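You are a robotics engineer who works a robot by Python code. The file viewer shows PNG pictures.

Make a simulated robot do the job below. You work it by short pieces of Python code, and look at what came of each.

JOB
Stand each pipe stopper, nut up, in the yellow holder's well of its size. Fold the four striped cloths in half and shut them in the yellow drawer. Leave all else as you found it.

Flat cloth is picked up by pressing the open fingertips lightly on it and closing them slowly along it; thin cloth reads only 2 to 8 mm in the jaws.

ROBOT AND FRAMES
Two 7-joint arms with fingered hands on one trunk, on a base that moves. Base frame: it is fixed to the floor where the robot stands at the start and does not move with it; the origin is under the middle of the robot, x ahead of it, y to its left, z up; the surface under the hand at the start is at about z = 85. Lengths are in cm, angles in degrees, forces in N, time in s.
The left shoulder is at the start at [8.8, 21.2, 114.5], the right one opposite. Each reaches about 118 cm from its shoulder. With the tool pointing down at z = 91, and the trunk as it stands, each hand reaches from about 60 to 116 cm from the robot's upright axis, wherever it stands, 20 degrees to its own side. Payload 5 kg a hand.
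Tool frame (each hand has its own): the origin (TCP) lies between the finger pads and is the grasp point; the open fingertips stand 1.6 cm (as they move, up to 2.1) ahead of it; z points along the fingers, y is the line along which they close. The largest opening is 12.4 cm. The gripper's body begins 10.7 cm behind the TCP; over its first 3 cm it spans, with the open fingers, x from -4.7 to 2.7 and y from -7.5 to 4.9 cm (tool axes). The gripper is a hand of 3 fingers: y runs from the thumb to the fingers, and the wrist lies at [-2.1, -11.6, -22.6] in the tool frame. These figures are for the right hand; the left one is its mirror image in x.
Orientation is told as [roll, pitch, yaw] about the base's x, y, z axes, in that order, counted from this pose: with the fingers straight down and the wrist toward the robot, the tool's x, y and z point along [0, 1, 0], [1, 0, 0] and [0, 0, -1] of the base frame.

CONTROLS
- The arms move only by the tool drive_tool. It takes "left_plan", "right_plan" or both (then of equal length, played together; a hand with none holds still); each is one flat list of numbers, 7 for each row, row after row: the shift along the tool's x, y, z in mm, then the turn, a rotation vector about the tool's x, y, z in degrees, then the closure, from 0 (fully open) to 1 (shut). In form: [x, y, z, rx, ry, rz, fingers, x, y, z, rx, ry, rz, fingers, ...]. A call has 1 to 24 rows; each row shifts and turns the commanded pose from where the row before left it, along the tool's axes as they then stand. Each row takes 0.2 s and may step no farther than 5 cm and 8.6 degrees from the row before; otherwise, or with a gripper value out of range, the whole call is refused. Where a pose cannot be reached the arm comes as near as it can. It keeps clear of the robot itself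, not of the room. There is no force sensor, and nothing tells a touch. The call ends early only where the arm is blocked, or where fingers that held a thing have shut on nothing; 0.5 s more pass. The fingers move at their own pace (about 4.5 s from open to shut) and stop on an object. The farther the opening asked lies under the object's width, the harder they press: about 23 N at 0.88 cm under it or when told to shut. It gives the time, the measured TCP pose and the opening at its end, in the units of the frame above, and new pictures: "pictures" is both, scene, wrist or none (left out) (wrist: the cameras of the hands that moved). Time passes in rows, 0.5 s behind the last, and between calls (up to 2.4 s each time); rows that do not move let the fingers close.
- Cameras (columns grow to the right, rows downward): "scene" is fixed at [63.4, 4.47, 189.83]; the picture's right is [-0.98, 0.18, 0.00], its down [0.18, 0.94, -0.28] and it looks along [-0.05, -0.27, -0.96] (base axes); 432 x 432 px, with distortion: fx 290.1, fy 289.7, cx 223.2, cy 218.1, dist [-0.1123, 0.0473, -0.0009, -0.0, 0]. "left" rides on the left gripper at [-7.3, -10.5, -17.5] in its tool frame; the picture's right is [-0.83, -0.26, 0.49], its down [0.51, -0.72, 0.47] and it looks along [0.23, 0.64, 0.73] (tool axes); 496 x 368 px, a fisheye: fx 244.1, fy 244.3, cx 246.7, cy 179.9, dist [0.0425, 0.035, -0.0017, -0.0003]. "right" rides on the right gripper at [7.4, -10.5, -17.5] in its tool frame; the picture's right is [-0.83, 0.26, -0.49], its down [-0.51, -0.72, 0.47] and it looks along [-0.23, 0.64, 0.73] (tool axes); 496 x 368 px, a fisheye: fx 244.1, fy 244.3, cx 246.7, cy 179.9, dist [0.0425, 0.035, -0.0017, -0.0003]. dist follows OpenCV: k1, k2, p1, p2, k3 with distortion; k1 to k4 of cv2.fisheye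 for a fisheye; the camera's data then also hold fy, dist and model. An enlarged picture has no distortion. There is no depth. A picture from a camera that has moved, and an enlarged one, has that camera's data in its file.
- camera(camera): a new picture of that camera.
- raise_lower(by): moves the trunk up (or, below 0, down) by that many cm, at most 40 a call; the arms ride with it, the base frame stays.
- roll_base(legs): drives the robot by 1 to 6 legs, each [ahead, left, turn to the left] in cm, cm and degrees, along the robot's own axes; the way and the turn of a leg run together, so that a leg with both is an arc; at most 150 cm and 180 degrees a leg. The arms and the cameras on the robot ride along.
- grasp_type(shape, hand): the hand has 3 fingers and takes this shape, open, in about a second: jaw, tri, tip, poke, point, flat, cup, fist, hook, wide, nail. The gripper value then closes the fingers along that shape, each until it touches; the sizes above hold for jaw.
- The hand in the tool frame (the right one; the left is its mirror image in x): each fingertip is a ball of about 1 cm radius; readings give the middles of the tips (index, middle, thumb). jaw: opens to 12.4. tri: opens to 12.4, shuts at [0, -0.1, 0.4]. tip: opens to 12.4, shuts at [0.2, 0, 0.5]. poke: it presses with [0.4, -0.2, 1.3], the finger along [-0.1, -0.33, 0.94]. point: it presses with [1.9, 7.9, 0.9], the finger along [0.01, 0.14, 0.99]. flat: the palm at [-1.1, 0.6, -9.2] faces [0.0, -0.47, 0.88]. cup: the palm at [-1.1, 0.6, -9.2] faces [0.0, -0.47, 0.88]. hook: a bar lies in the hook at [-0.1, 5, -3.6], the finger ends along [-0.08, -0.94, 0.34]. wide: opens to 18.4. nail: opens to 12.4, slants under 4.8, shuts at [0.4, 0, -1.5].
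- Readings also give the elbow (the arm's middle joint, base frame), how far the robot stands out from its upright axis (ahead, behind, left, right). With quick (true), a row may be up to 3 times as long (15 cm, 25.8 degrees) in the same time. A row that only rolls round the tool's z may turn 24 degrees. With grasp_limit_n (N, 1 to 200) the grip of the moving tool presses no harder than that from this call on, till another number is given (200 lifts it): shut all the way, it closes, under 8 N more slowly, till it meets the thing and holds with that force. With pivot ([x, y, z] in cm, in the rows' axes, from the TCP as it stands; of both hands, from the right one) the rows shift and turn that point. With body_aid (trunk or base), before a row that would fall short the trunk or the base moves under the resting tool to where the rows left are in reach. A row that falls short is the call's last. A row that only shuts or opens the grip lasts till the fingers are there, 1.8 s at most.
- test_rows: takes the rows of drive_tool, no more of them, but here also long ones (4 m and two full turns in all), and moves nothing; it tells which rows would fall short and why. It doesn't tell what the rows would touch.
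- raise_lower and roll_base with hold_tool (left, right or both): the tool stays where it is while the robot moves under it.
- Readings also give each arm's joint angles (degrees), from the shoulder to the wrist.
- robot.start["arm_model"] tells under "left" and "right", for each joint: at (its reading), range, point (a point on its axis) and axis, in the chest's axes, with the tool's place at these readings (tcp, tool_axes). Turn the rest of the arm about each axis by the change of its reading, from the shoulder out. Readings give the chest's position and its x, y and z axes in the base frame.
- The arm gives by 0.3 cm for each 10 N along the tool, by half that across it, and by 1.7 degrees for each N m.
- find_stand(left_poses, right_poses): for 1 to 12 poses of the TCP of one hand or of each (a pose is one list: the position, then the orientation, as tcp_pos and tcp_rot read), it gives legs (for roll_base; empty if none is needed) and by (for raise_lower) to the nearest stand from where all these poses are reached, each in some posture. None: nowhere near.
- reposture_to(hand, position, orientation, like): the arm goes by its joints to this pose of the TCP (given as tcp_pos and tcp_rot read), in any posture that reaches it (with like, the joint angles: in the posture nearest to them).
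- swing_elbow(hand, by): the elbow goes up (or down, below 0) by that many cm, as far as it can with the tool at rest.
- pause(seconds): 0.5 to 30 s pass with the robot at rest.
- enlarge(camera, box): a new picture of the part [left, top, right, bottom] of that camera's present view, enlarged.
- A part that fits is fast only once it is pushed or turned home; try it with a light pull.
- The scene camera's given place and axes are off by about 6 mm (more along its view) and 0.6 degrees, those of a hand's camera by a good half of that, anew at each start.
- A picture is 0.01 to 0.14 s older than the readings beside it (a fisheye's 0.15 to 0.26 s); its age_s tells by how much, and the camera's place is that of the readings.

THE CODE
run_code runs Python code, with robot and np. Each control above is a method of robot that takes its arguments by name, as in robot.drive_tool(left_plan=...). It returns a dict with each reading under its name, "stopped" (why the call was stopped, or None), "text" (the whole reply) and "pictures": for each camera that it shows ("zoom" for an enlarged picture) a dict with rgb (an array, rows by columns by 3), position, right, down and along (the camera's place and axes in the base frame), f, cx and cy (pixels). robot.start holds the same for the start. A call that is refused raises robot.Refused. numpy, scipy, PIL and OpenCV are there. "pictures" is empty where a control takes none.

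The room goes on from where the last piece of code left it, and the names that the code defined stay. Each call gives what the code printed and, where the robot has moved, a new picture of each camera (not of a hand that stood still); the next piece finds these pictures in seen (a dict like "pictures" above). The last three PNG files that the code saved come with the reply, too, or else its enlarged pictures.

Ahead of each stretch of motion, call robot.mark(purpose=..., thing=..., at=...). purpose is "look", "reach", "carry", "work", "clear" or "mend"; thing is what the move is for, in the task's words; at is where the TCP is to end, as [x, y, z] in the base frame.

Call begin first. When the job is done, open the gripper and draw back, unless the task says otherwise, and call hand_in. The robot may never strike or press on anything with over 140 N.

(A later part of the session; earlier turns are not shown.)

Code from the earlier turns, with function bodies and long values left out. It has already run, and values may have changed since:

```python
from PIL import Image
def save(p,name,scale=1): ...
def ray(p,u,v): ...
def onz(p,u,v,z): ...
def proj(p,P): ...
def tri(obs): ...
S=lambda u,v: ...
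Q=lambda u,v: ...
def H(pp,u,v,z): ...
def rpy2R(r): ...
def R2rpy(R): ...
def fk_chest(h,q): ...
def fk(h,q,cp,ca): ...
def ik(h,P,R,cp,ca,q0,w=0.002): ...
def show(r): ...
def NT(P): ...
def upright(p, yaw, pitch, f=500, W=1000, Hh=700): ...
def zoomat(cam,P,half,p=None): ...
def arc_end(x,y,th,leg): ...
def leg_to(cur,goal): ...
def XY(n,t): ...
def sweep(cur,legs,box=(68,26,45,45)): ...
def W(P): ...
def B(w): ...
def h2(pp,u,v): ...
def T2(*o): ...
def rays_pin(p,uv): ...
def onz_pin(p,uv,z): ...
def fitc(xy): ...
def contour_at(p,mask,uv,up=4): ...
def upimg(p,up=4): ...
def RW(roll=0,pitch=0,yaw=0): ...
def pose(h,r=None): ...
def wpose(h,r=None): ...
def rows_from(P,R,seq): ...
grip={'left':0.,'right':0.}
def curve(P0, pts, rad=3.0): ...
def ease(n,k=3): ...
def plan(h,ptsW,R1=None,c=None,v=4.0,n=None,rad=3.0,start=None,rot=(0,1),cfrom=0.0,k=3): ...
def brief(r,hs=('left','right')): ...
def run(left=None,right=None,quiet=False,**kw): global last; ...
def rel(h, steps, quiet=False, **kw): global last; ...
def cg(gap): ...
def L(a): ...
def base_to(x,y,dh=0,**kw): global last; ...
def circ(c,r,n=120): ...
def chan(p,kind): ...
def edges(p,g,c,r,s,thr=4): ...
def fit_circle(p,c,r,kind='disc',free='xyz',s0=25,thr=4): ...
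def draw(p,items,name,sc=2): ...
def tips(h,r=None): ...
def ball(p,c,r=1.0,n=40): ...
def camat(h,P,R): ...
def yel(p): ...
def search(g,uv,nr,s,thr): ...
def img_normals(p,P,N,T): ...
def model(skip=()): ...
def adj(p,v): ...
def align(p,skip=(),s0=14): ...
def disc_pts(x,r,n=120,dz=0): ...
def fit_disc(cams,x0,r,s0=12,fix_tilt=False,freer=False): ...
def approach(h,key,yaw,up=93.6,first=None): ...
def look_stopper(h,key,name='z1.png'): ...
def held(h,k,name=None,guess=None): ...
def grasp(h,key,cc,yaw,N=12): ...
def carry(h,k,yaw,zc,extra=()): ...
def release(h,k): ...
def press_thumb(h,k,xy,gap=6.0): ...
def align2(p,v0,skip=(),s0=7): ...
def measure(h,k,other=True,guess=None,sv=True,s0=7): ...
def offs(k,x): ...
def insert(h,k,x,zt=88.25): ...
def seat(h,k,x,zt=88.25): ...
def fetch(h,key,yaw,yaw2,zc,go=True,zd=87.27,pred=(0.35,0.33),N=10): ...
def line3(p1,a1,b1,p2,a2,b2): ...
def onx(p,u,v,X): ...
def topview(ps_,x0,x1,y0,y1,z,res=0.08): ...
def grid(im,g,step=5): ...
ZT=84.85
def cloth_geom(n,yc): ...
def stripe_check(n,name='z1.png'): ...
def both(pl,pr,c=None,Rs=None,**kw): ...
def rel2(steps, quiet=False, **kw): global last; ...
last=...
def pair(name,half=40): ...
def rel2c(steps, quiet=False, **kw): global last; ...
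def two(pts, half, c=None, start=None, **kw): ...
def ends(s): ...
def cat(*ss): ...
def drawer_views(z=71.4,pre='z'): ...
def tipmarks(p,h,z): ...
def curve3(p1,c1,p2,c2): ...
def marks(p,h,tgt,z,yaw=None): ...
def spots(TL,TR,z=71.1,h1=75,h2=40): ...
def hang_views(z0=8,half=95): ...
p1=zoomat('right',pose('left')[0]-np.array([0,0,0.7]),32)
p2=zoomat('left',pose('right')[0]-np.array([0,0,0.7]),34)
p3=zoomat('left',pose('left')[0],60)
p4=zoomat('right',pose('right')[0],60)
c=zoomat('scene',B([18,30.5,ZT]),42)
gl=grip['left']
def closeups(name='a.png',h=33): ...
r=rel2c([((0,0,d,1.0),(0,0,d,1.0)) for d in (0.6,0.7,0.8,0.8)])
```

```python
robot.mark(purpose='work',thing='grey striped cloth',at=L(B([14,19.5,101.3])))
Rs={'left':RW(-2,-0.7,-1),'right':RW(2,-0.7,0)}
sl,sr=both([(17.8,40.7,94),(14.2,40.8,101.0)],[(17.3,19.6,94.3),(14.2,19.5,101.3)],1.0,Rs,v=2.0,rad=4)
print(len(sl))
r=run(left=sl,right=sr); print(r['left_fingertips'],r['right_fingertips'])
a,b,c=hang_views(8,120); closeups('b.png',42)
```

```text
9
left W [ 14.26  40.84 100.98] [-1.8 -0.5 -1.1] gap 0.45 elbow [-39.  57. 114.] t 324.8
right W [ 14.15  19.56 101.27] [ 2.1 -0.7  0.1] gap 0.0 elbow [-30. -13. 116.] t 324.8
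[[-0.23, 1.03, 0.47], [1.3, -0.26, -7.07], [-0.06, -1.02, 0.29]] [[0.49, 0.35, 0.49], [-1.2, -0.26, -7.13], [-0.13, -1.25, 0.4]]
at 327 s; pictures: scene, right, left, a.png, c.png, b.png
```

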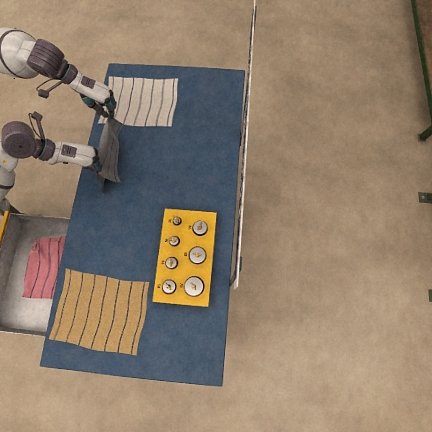

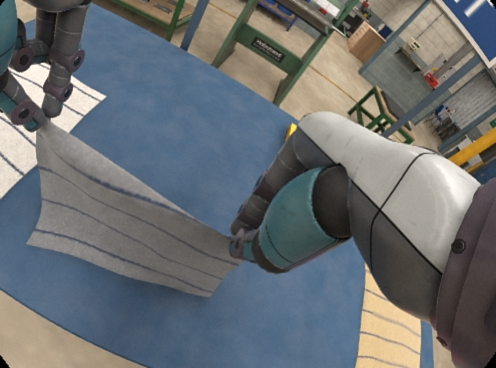

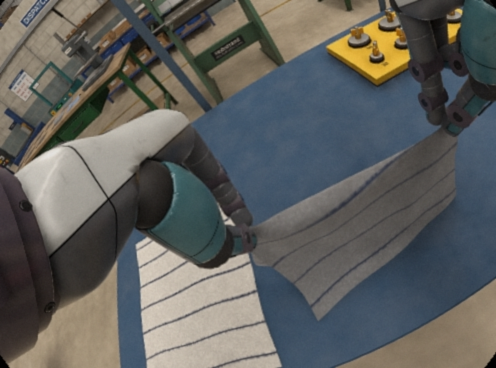

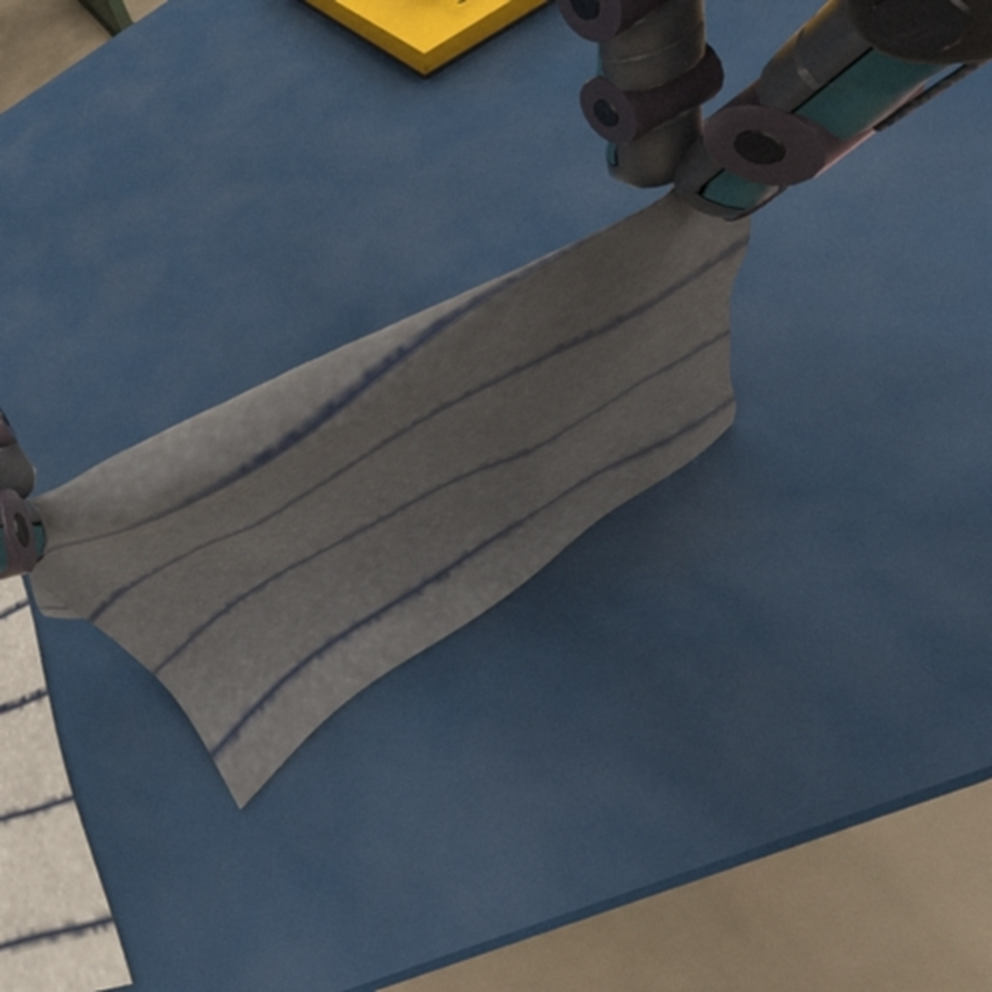

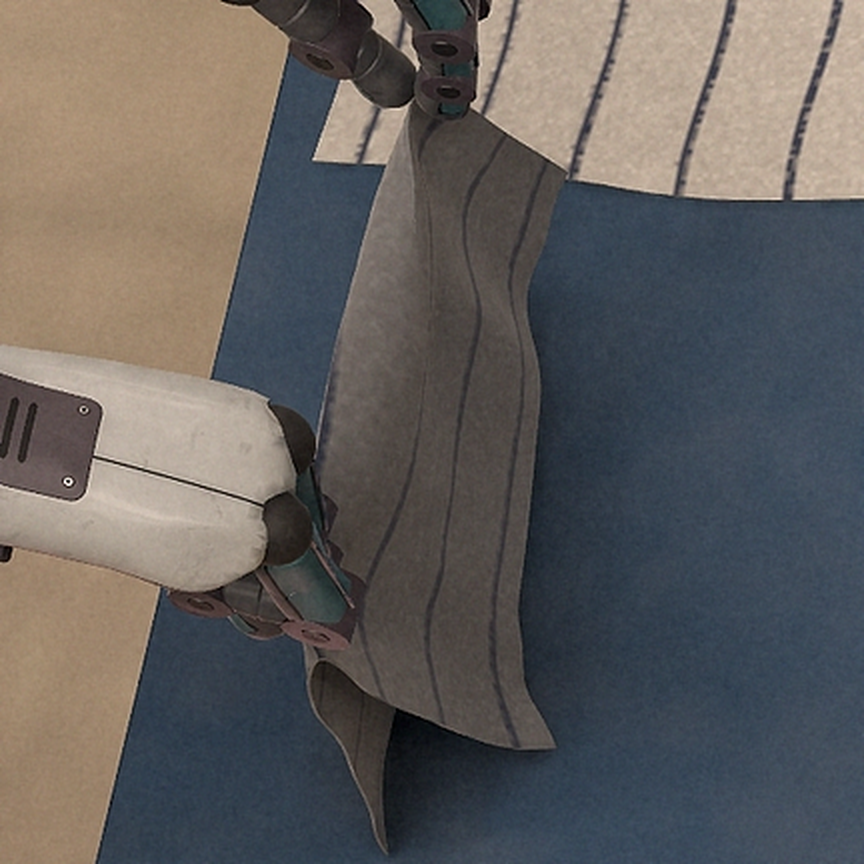

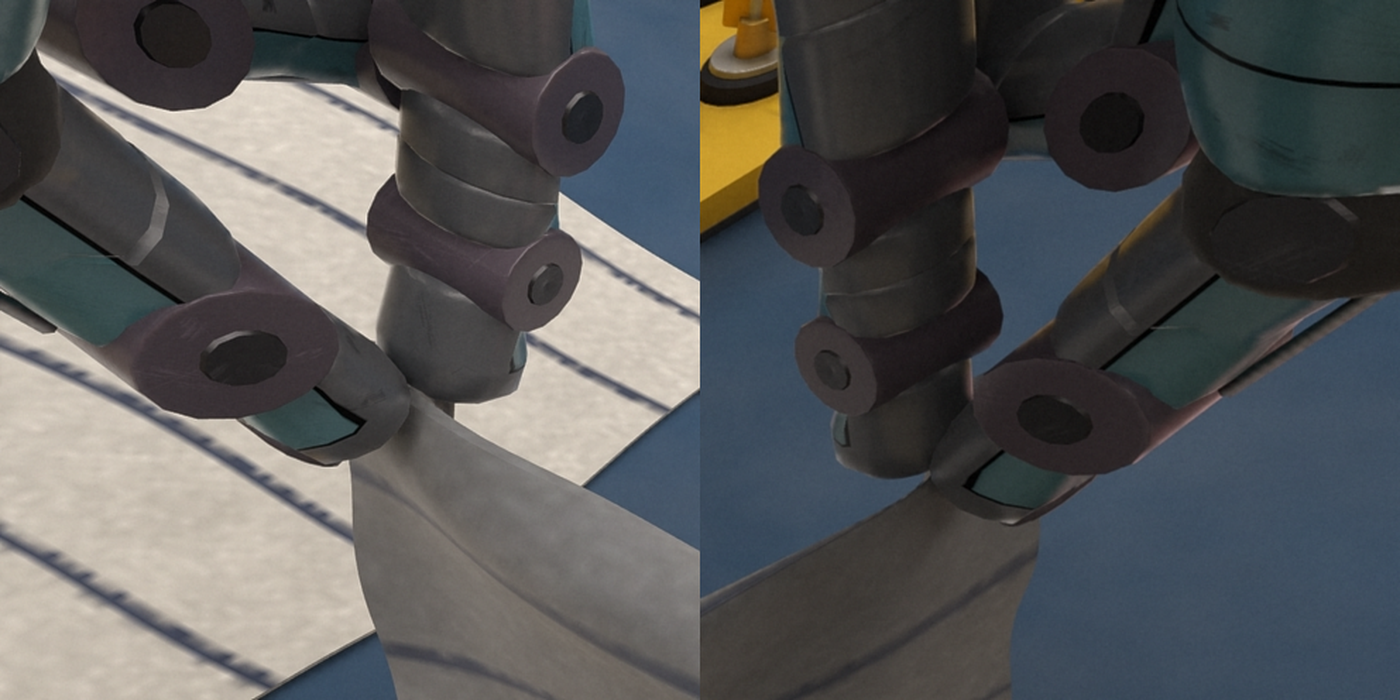

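```python
robot.mark(purpose='mend',thing='grey striped cloth',at=L(B([22,19.5,93.0])))
sl,sr=both([(15.5,40.8,99.0),(19.0,40.8,95.5)],[(16.2,19.5,99.3),(19.0,19.5,96.0)],1.0,None,v=1.8,rad=2)
r=run(left=sl,right=sr); print(r['left_fingertips'],r['right_fingertips'])
a,b,c=hang_views(6,125)
```

```text
left W [18.97 40.73 95.61] [-1.8 -0.5 -1.2] gap 0.45 elbow [-36.  52. 114.] t 329.5
right W [19.02 19.43 95.95] [ 2.  -0.6  0.1] gap 0.0 elbow [-29.  -9. 117.] t 329.5
[[-0.23, 1.03, 0.47], [1.3, -0.26, -7.07], [-0.06, -1.02, 0.29]] [[0.49, 0.35, 0.49], [-1.2, -0.26, -7.13], [-0.13, -1.25, 0.4]]
at 330 s; pictures: scene, right, left, a.png, b.png, c.png
```

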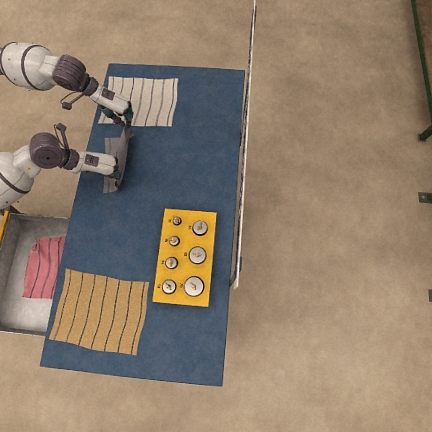

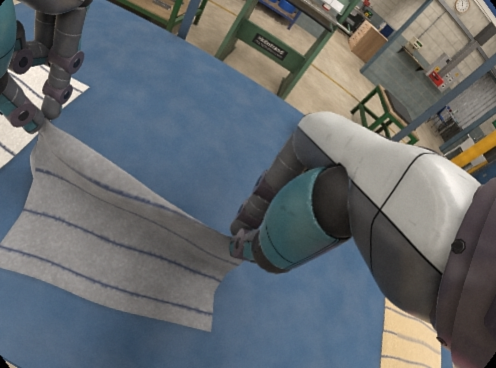

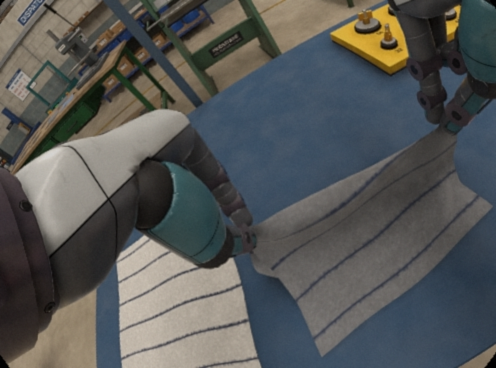

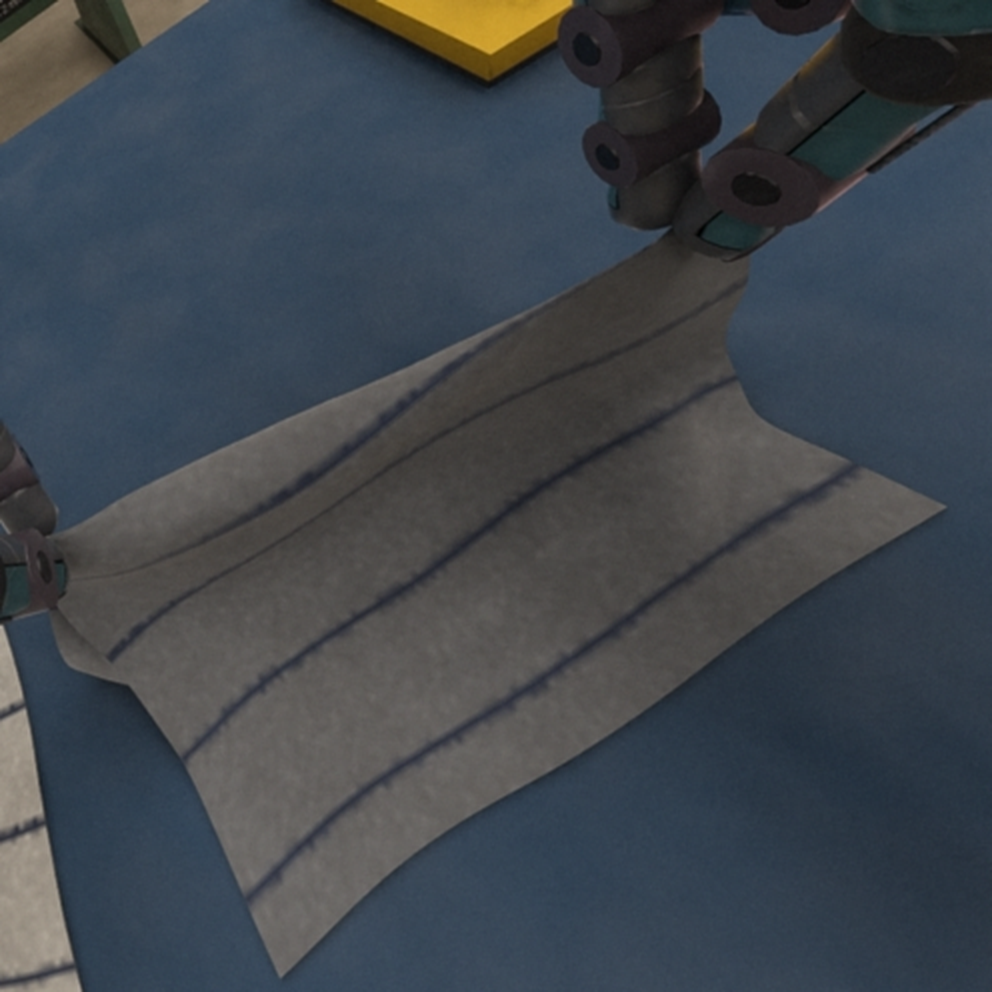

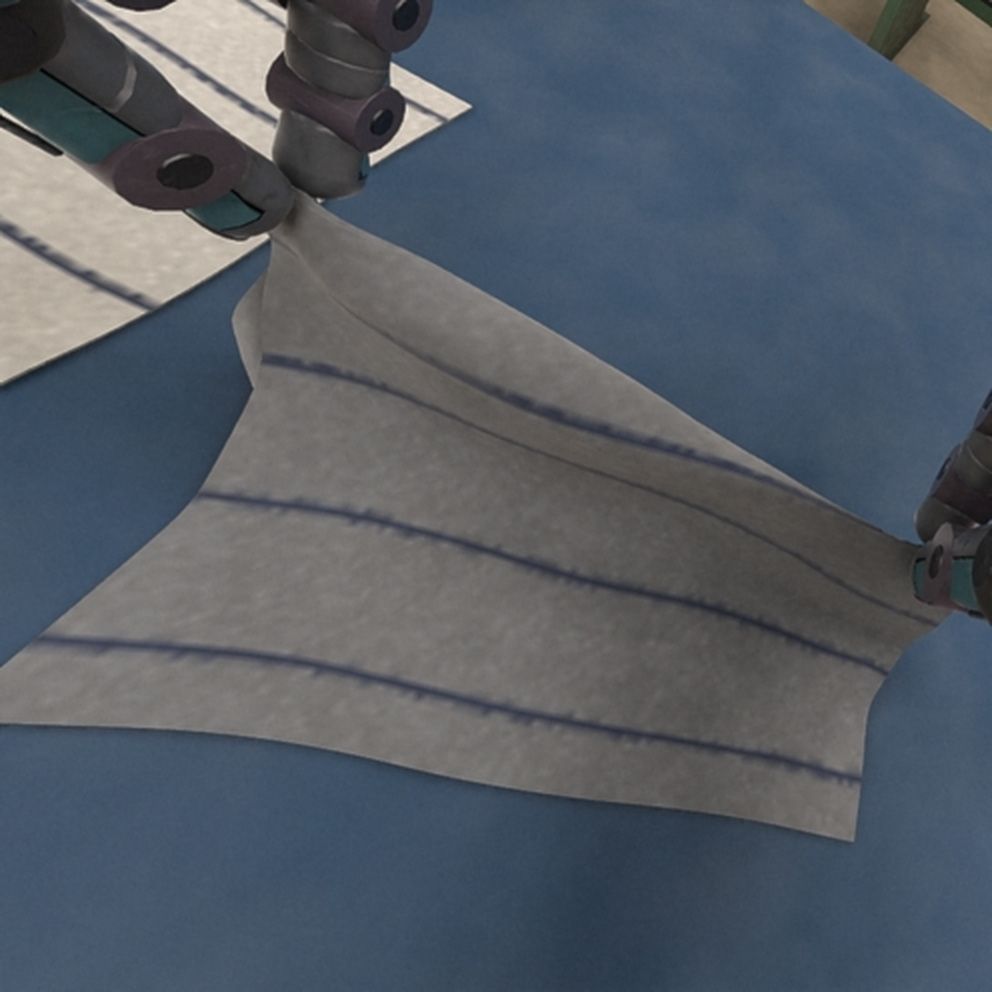

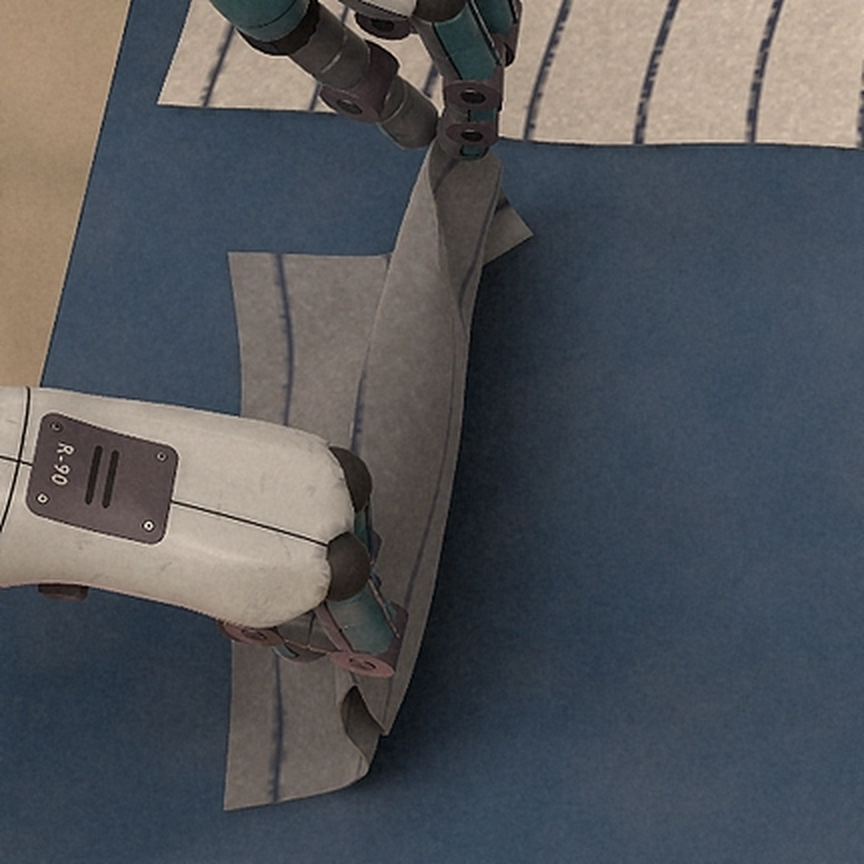

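```python
robot.mark(purpose='carry',thing='grey striped cloth',at=L(B([8,19.5,103.5])))
sl,sr=both([(15.0,40.6,103.0),(9,40.5,105.8)],[(15.0,19.5,101.5),(9,19.5,103.5)],1.0,None,v=2.2,rad=4)
r=run(left=sl,right=sr); print(r['left_fingertips'],r['right_fingertips'])
a,b,c=hang_views(9,125)
```

```text
left W [  9.02  40.52 105.76] [-1.9 -0.5 -1.1] gap 0.45 elbow [-42.  61. 115.] t 331.8
right W [  9.04  19.6  103.47] [ 2.1 -0.8  0. ] gap 0.0 elbow [-30. -16. 115.] t 331.8
[[-0.23, 1.03, 0.47], [1.3, -0.26, -7.07], [0.04, -0.95, 0.19]] [[0.49, 0.35, 0.49], [-1.2, -0.26, -7.13], [-0.13, -1.25, 0.4]]
at 332 s; pictures: scene, right, left, a.png, b.png, c.png
```

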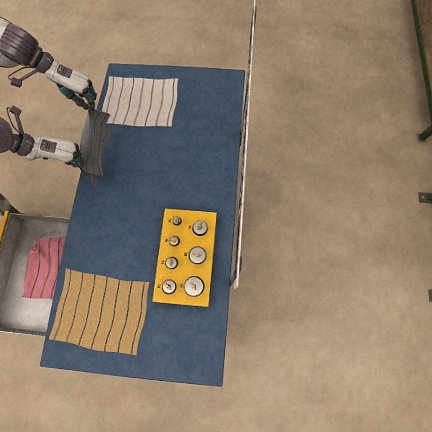

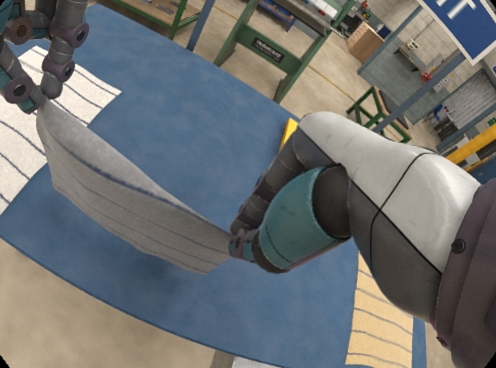

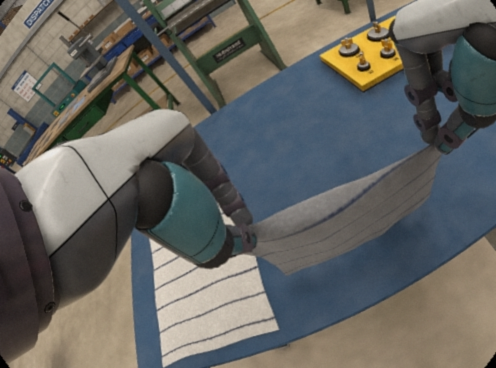

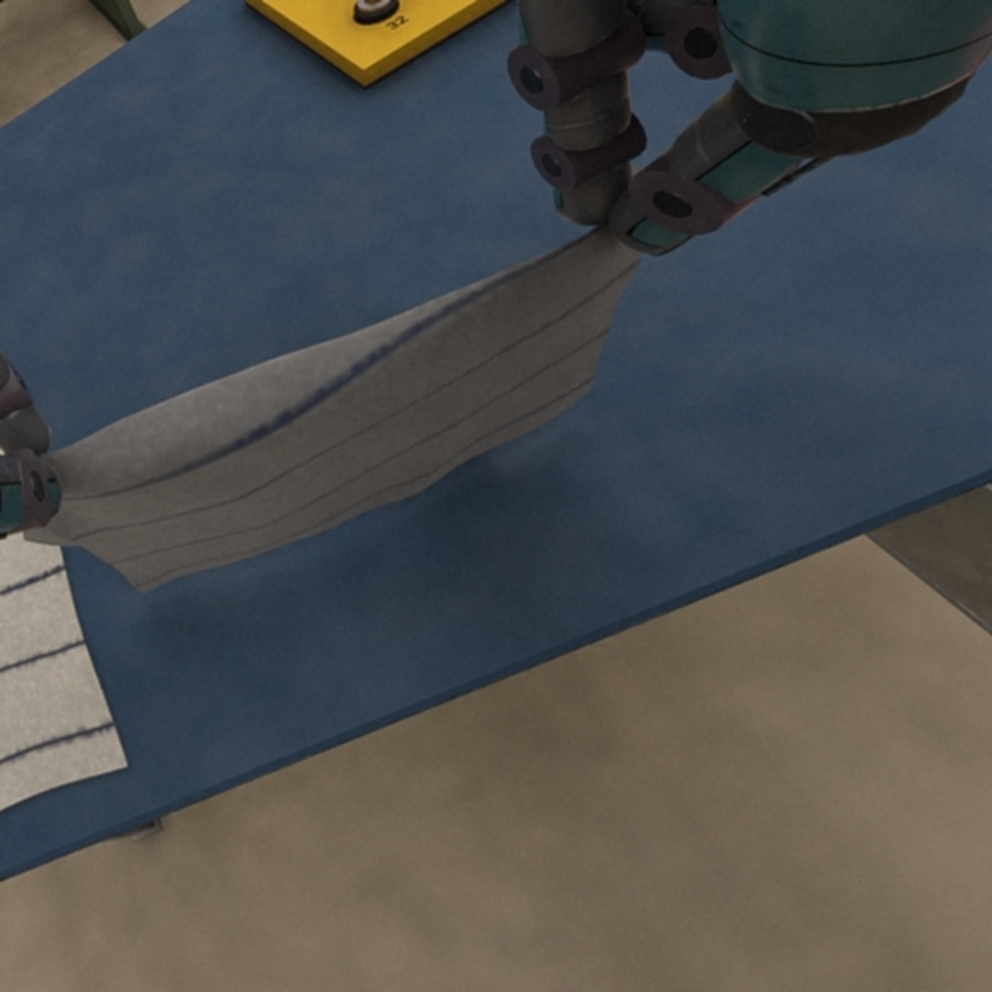

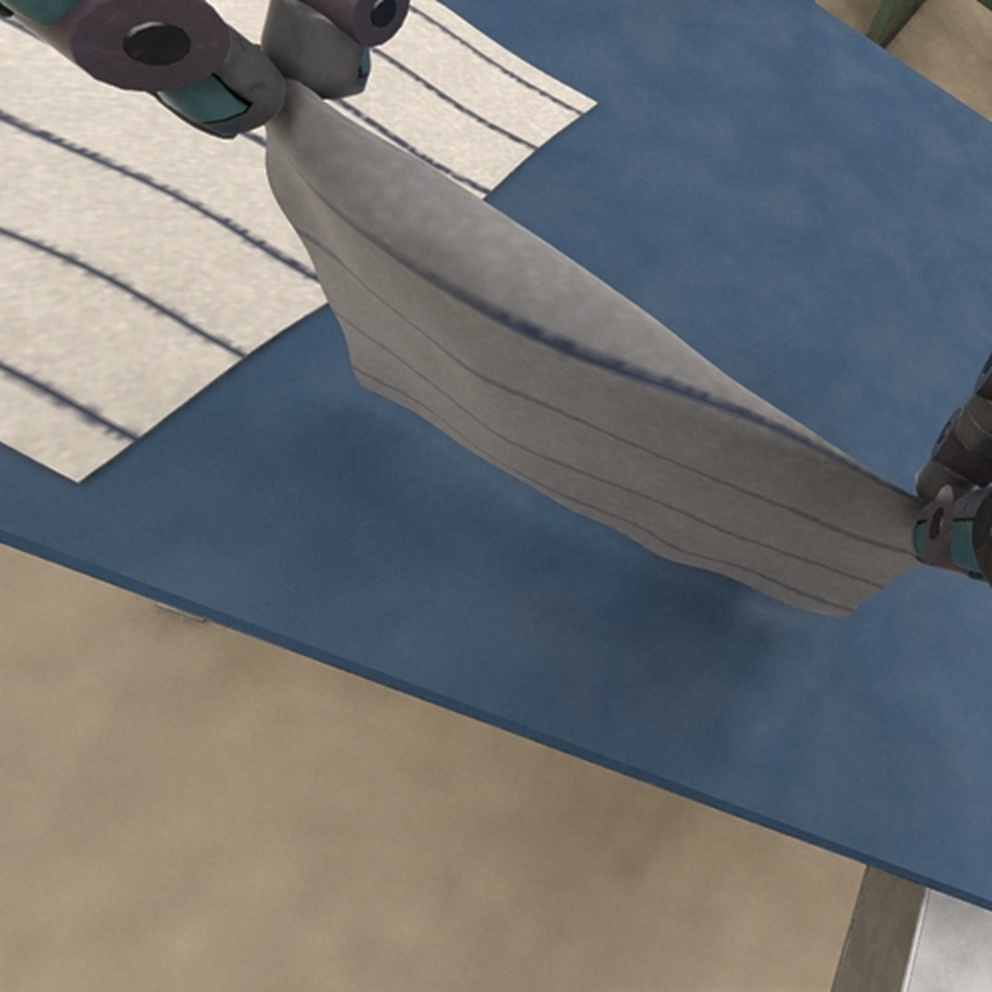

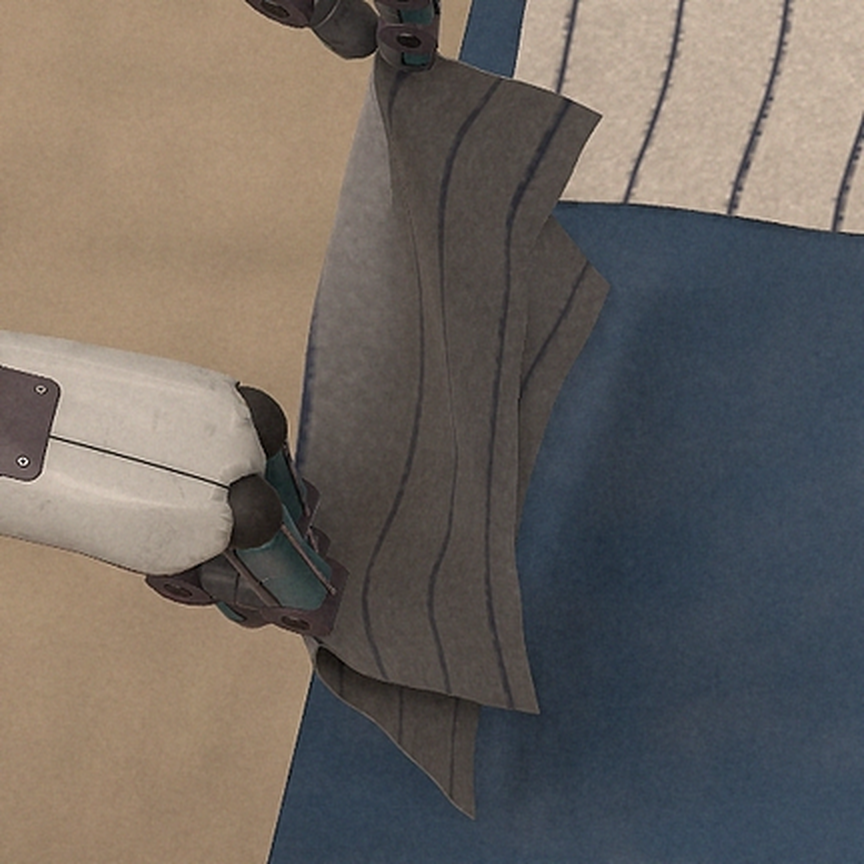

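```python
print('near L',T2((a,143,592),(b,358,384),(c,610,290)),T2((a,143,592),(b,358,384)))
print('near R',T2((a,592,390),(b,845,615),(c,474,818)),T2((a,592,390),(b,845,615)))
for nm,q in dict(farL=(601,117),farR=(538,713)).items(): print(nm,[W(H(c,*q,z)).round(1) for z in (87,89,91,93)])
```

```text
near L (array([ 9.44, 43.11, 86.27]), array([0.27, 0.28, 0.37])) (array([ 9.3 , 43.06, 86.93]), array([0.19, 0.19]))
near R (array([ 8.83, 17.96, 86.78]), array([0.17, 0.11, 0.09])) (array([ 9.31, 17.49, 85.29]), array([0.01, 0.01]))
farL [array([ 7.8, 50.7, 87. ]), array([ 8.9, 49.3, 89. ]), array([ 9.9, 47.9, 91. ]), array([10.9, 46.6, 93. ])]
farR [array([10.5, 22.6, 87. ]), array([11.5, 21.7, 89. ]), array([12.5, 20.9, 91. ]), array([13.5, 20.1, 93. ])]
at 332 s; pictures: none, as the robot has not moved
```

```python
robot.mark(purpose='carry',thing='grey striped cloth',at=L(B([-10.6,-24.7,87.2])))
Rs={'left':RW(-2,-0.7,-1),'right':RW(2,-0.7,1)}
pr=[(-3,5,104.0),(-6.0,-22.5,101.5),(-6.6,-24.7,93.0),(-8.6,-24.7,89.2),(-10.4,-24.7,87.3)]
pl=[(x,y+20.9,z+2.3) for x,y,z in pr]
sl,sr=both(pl,pr,1.0,Rs,v=3.2,rad=6,k=5)
print(len(sl))
r=run(left=sl,right=sr); print(r['left_fingertips'],r['right_fingertips'])
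a,b,c=hang_views(11,110)
```

```text
24
left W [-10.37  -3.8   89.58] [-1.8 -0.7 -0.9] gap 0.45 elbow [-40.  39. 102.] t 337.2
right W [-10.56 -24.73  87.61] [ 1.7 -0.5  0.6] gap 0.0 elbow [-59. -52. 114.] t 337.2
[[-0.23, 1.03, 0.47], [1.3, -0.26, -7.07], [0.04, -0.95, 0.19]] [[0.49, 0.35, 0.49], [-1.2, -0.26, -7.13], [-0.13, -1.25, 0.4]]
at 337 s; pictures: scene, right, left, a.png, b.png, c.png
```

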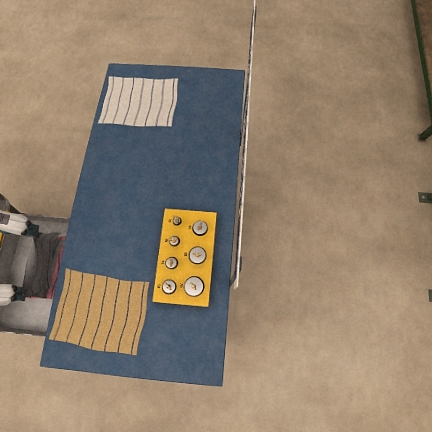

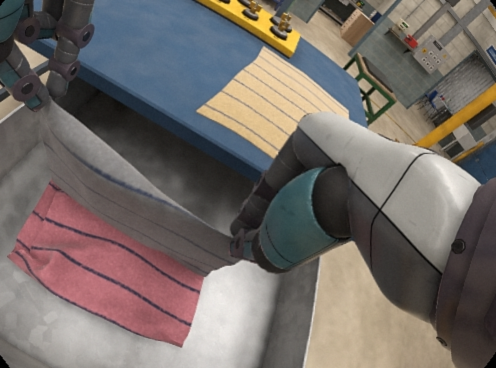

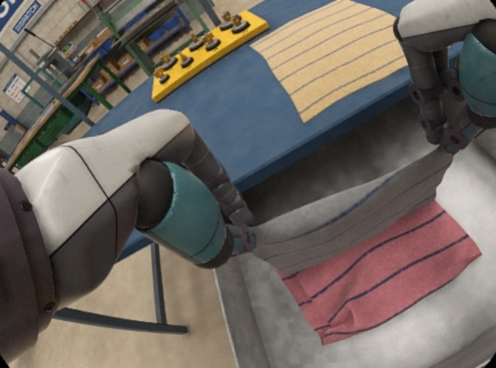

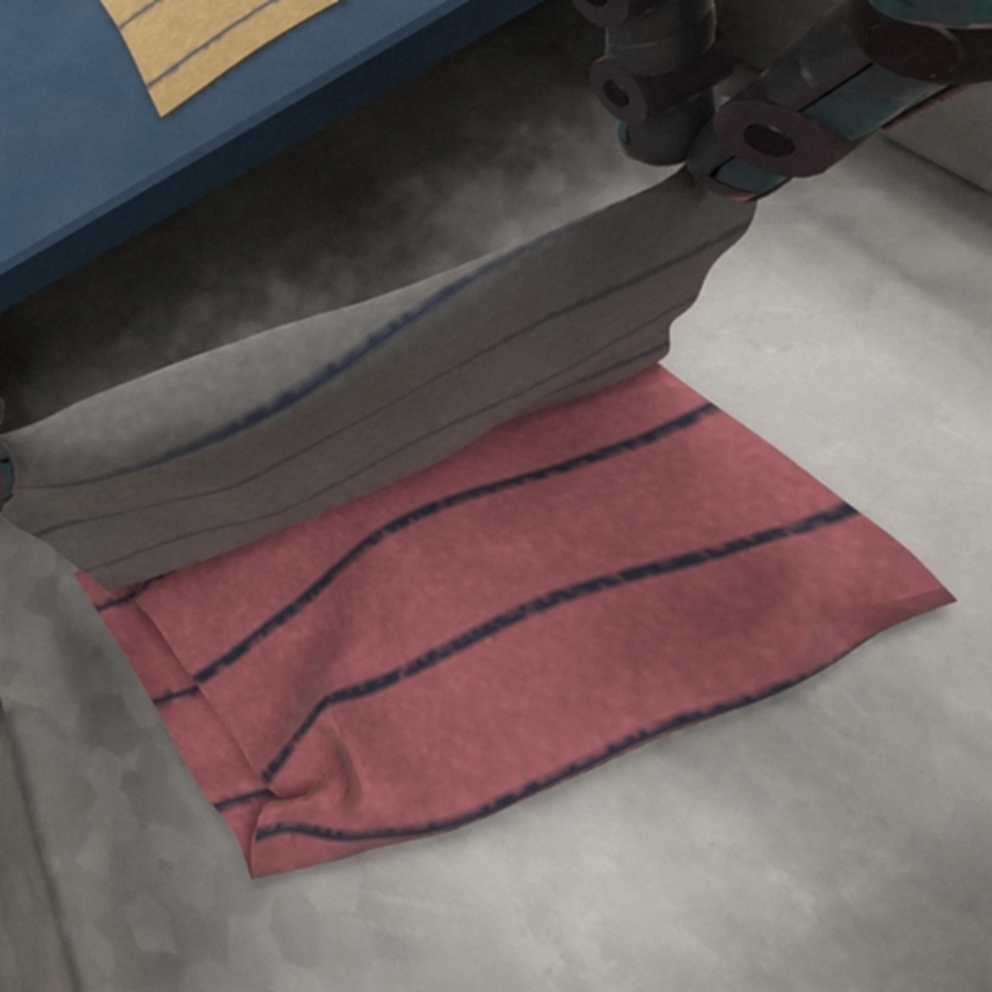

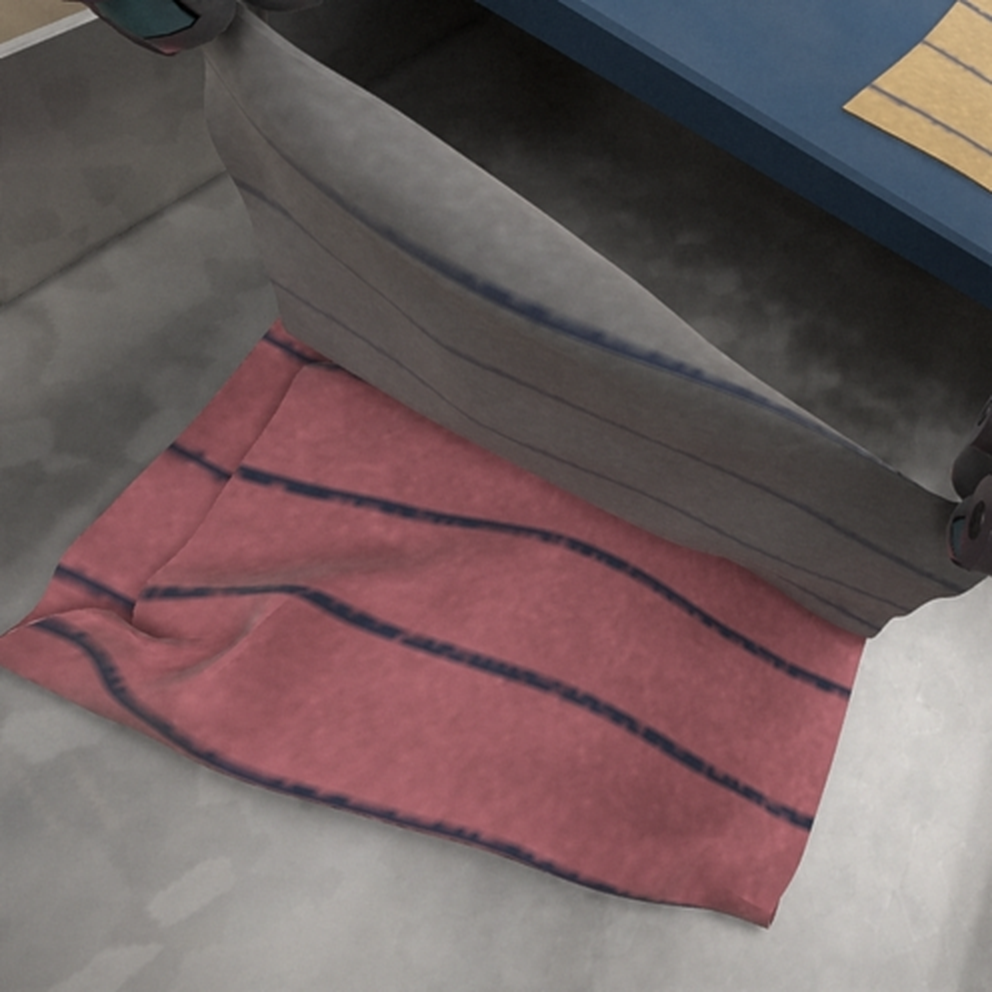

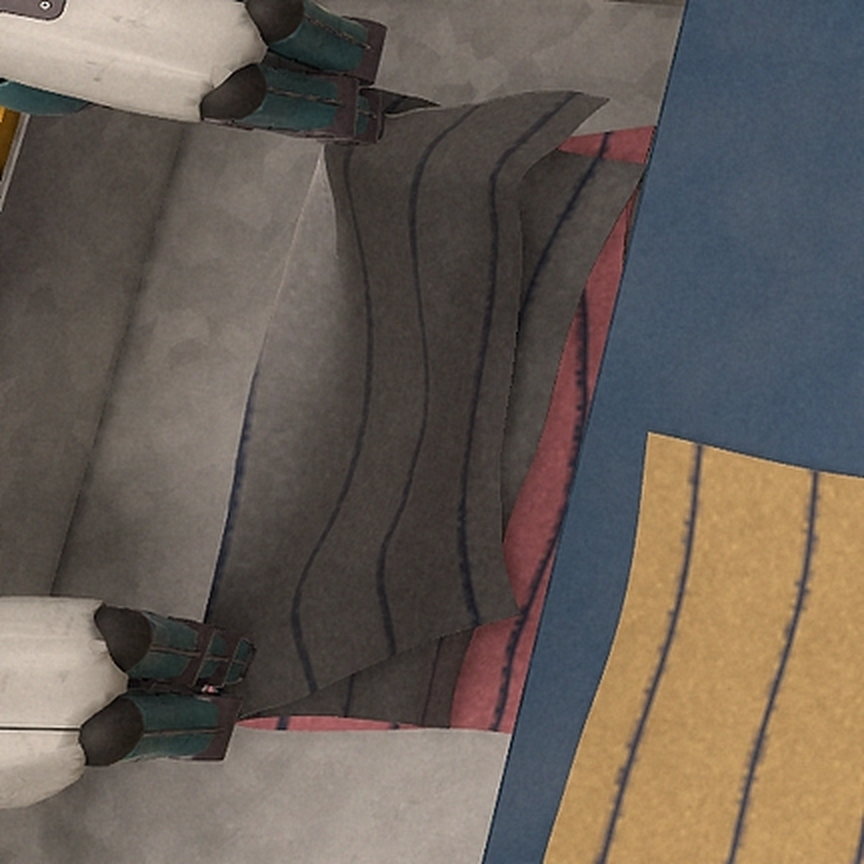

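```python
sl,sr=both([(-12.0,-3.8,88.0),(-12.2,-3.8,84.3)],[(-12.2,-24.7,87.0),(-12.4,-24.7,86.8)],1.0,None,v=1.2,rad=1)
r=run(left=sl,right=sr); print(r['left_fingertips'],r['right_fingertips'])
a,b,c=hang_views(9,110)
```

```text
left W [-12.21  -3.86  84.35] [-1.8 -0.7 -1. ] gap 0.45 elbow [-42.  39. 100.] t 341.5
right W [-12.42 -24.75  86.79] [ 1.7 -0.5  0.6] gap 0.0 elbow [-61. -52. 115.] t 341.5
[[-0.23, 1.03, 0.47], [1.3, -0.26, -7.07], [0.04, -0.95, 0.19]] [[0.49, 0.35, 0.49], [-1.2, -0.26, -7.13], [-0.13, -1.25, 0.4]]
at 342 s; pictures: scene, right, left, a.png, b.png, c.png
```

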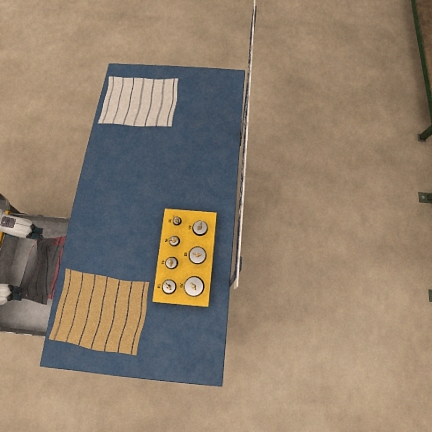

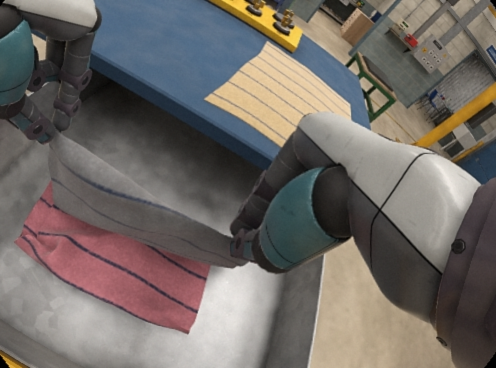

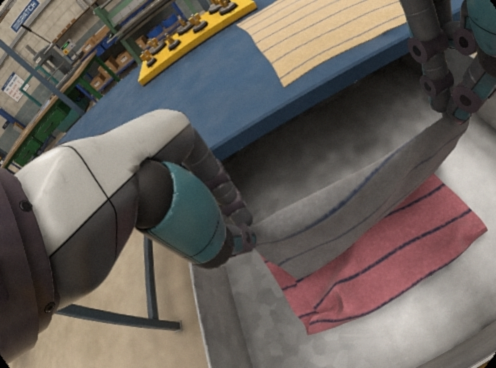

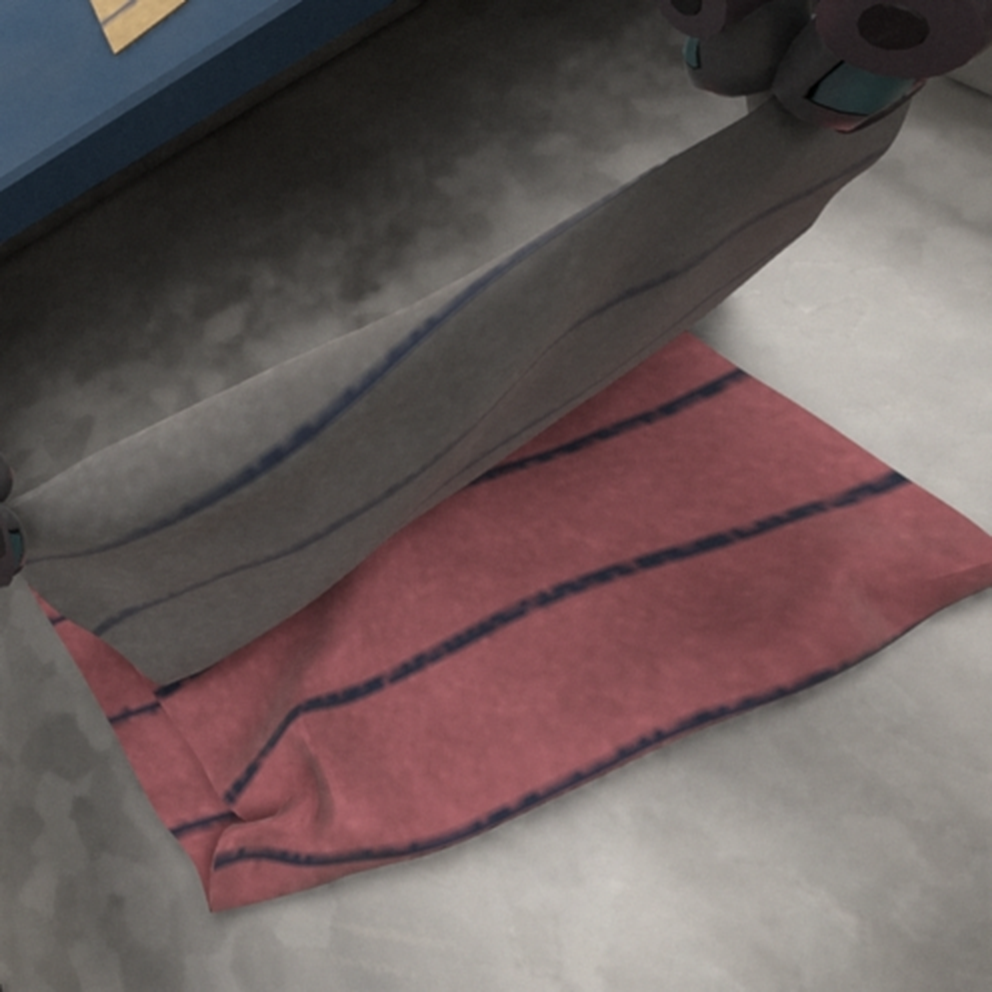

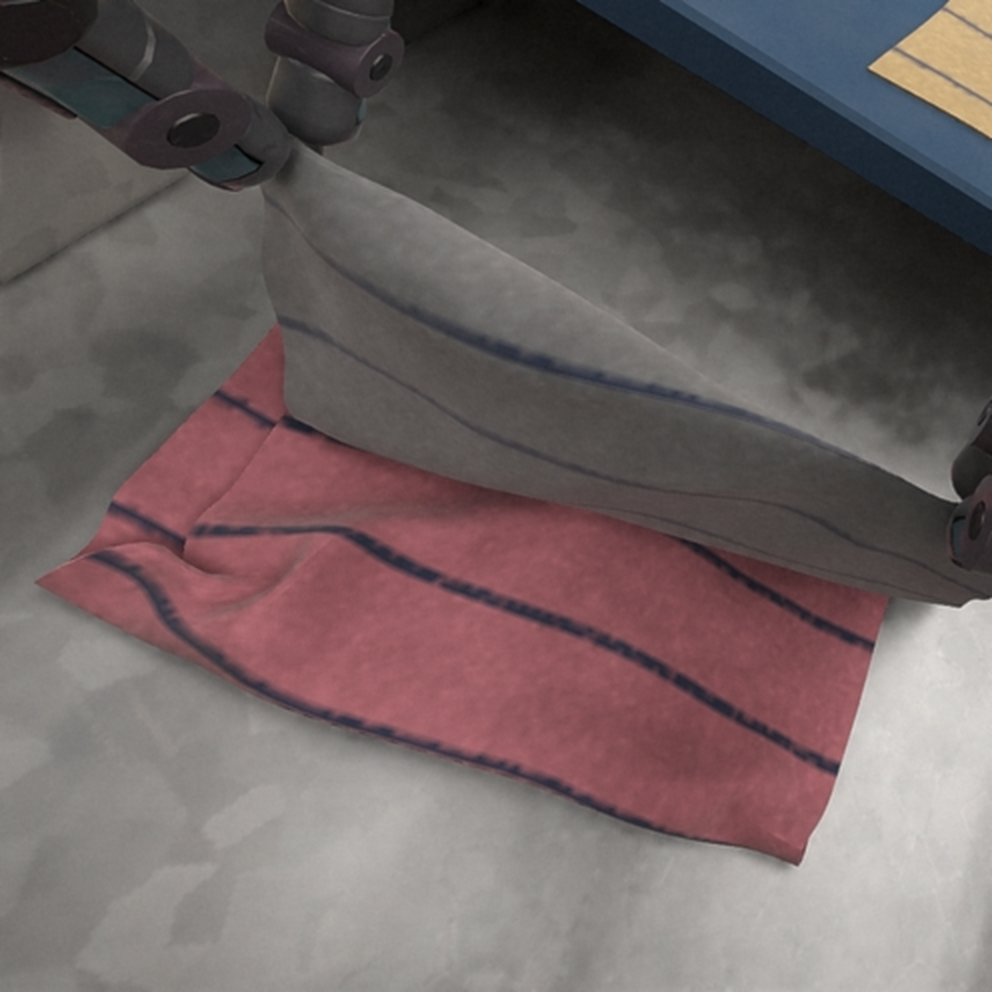

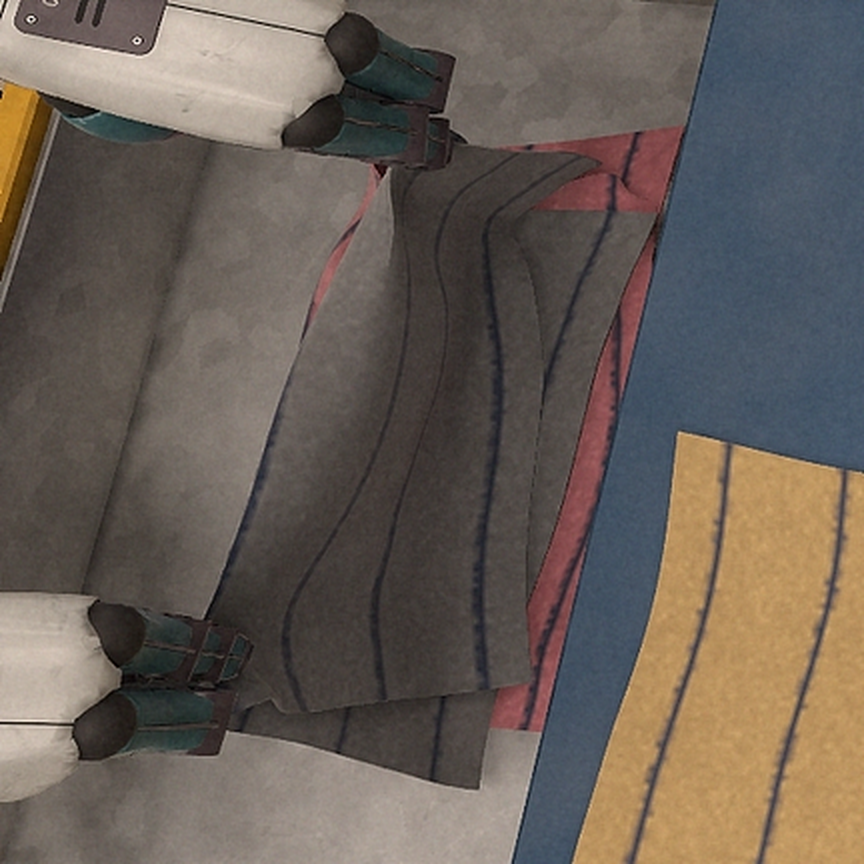

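```python
sl,sr=both([(-10.6,-7.2,84.2)],[(-12.6,-28.1,86.7)],1.0,None,v=1.2)
r=run(left=sl,right=sr); print(r['left_fingertips'],r['right_fingertips'])
a,b,c=hang_views(9,110)
Image.fromarray(grid(*topview(c,-22,-5,-35,3,71.8,0.04))).save('b.png')
```

```text
left W [-10.57  -7.18  84.16] [-1.8 -0.7 -1. ] gap 0.45 elbow [-41.  36. 101.] t 345.6
right W [-12.59 -28.1   86.7 ] [ 1.7 -0.5  0.7] gap 0.0 elbow [-62. -54. 116.] t 345.6
[[-0.23, 1.03, 0.47], [1.3, -0.26, -7.07], [0.04, -0.95, 0.19]] [[0.49, 0.35, 0.49], [-1.2, -0.26, -7.13], [-0.13, -1.25, 0.4]]
at 346 s; pictures: scene, right, left, a.png, c.png, b.png
```

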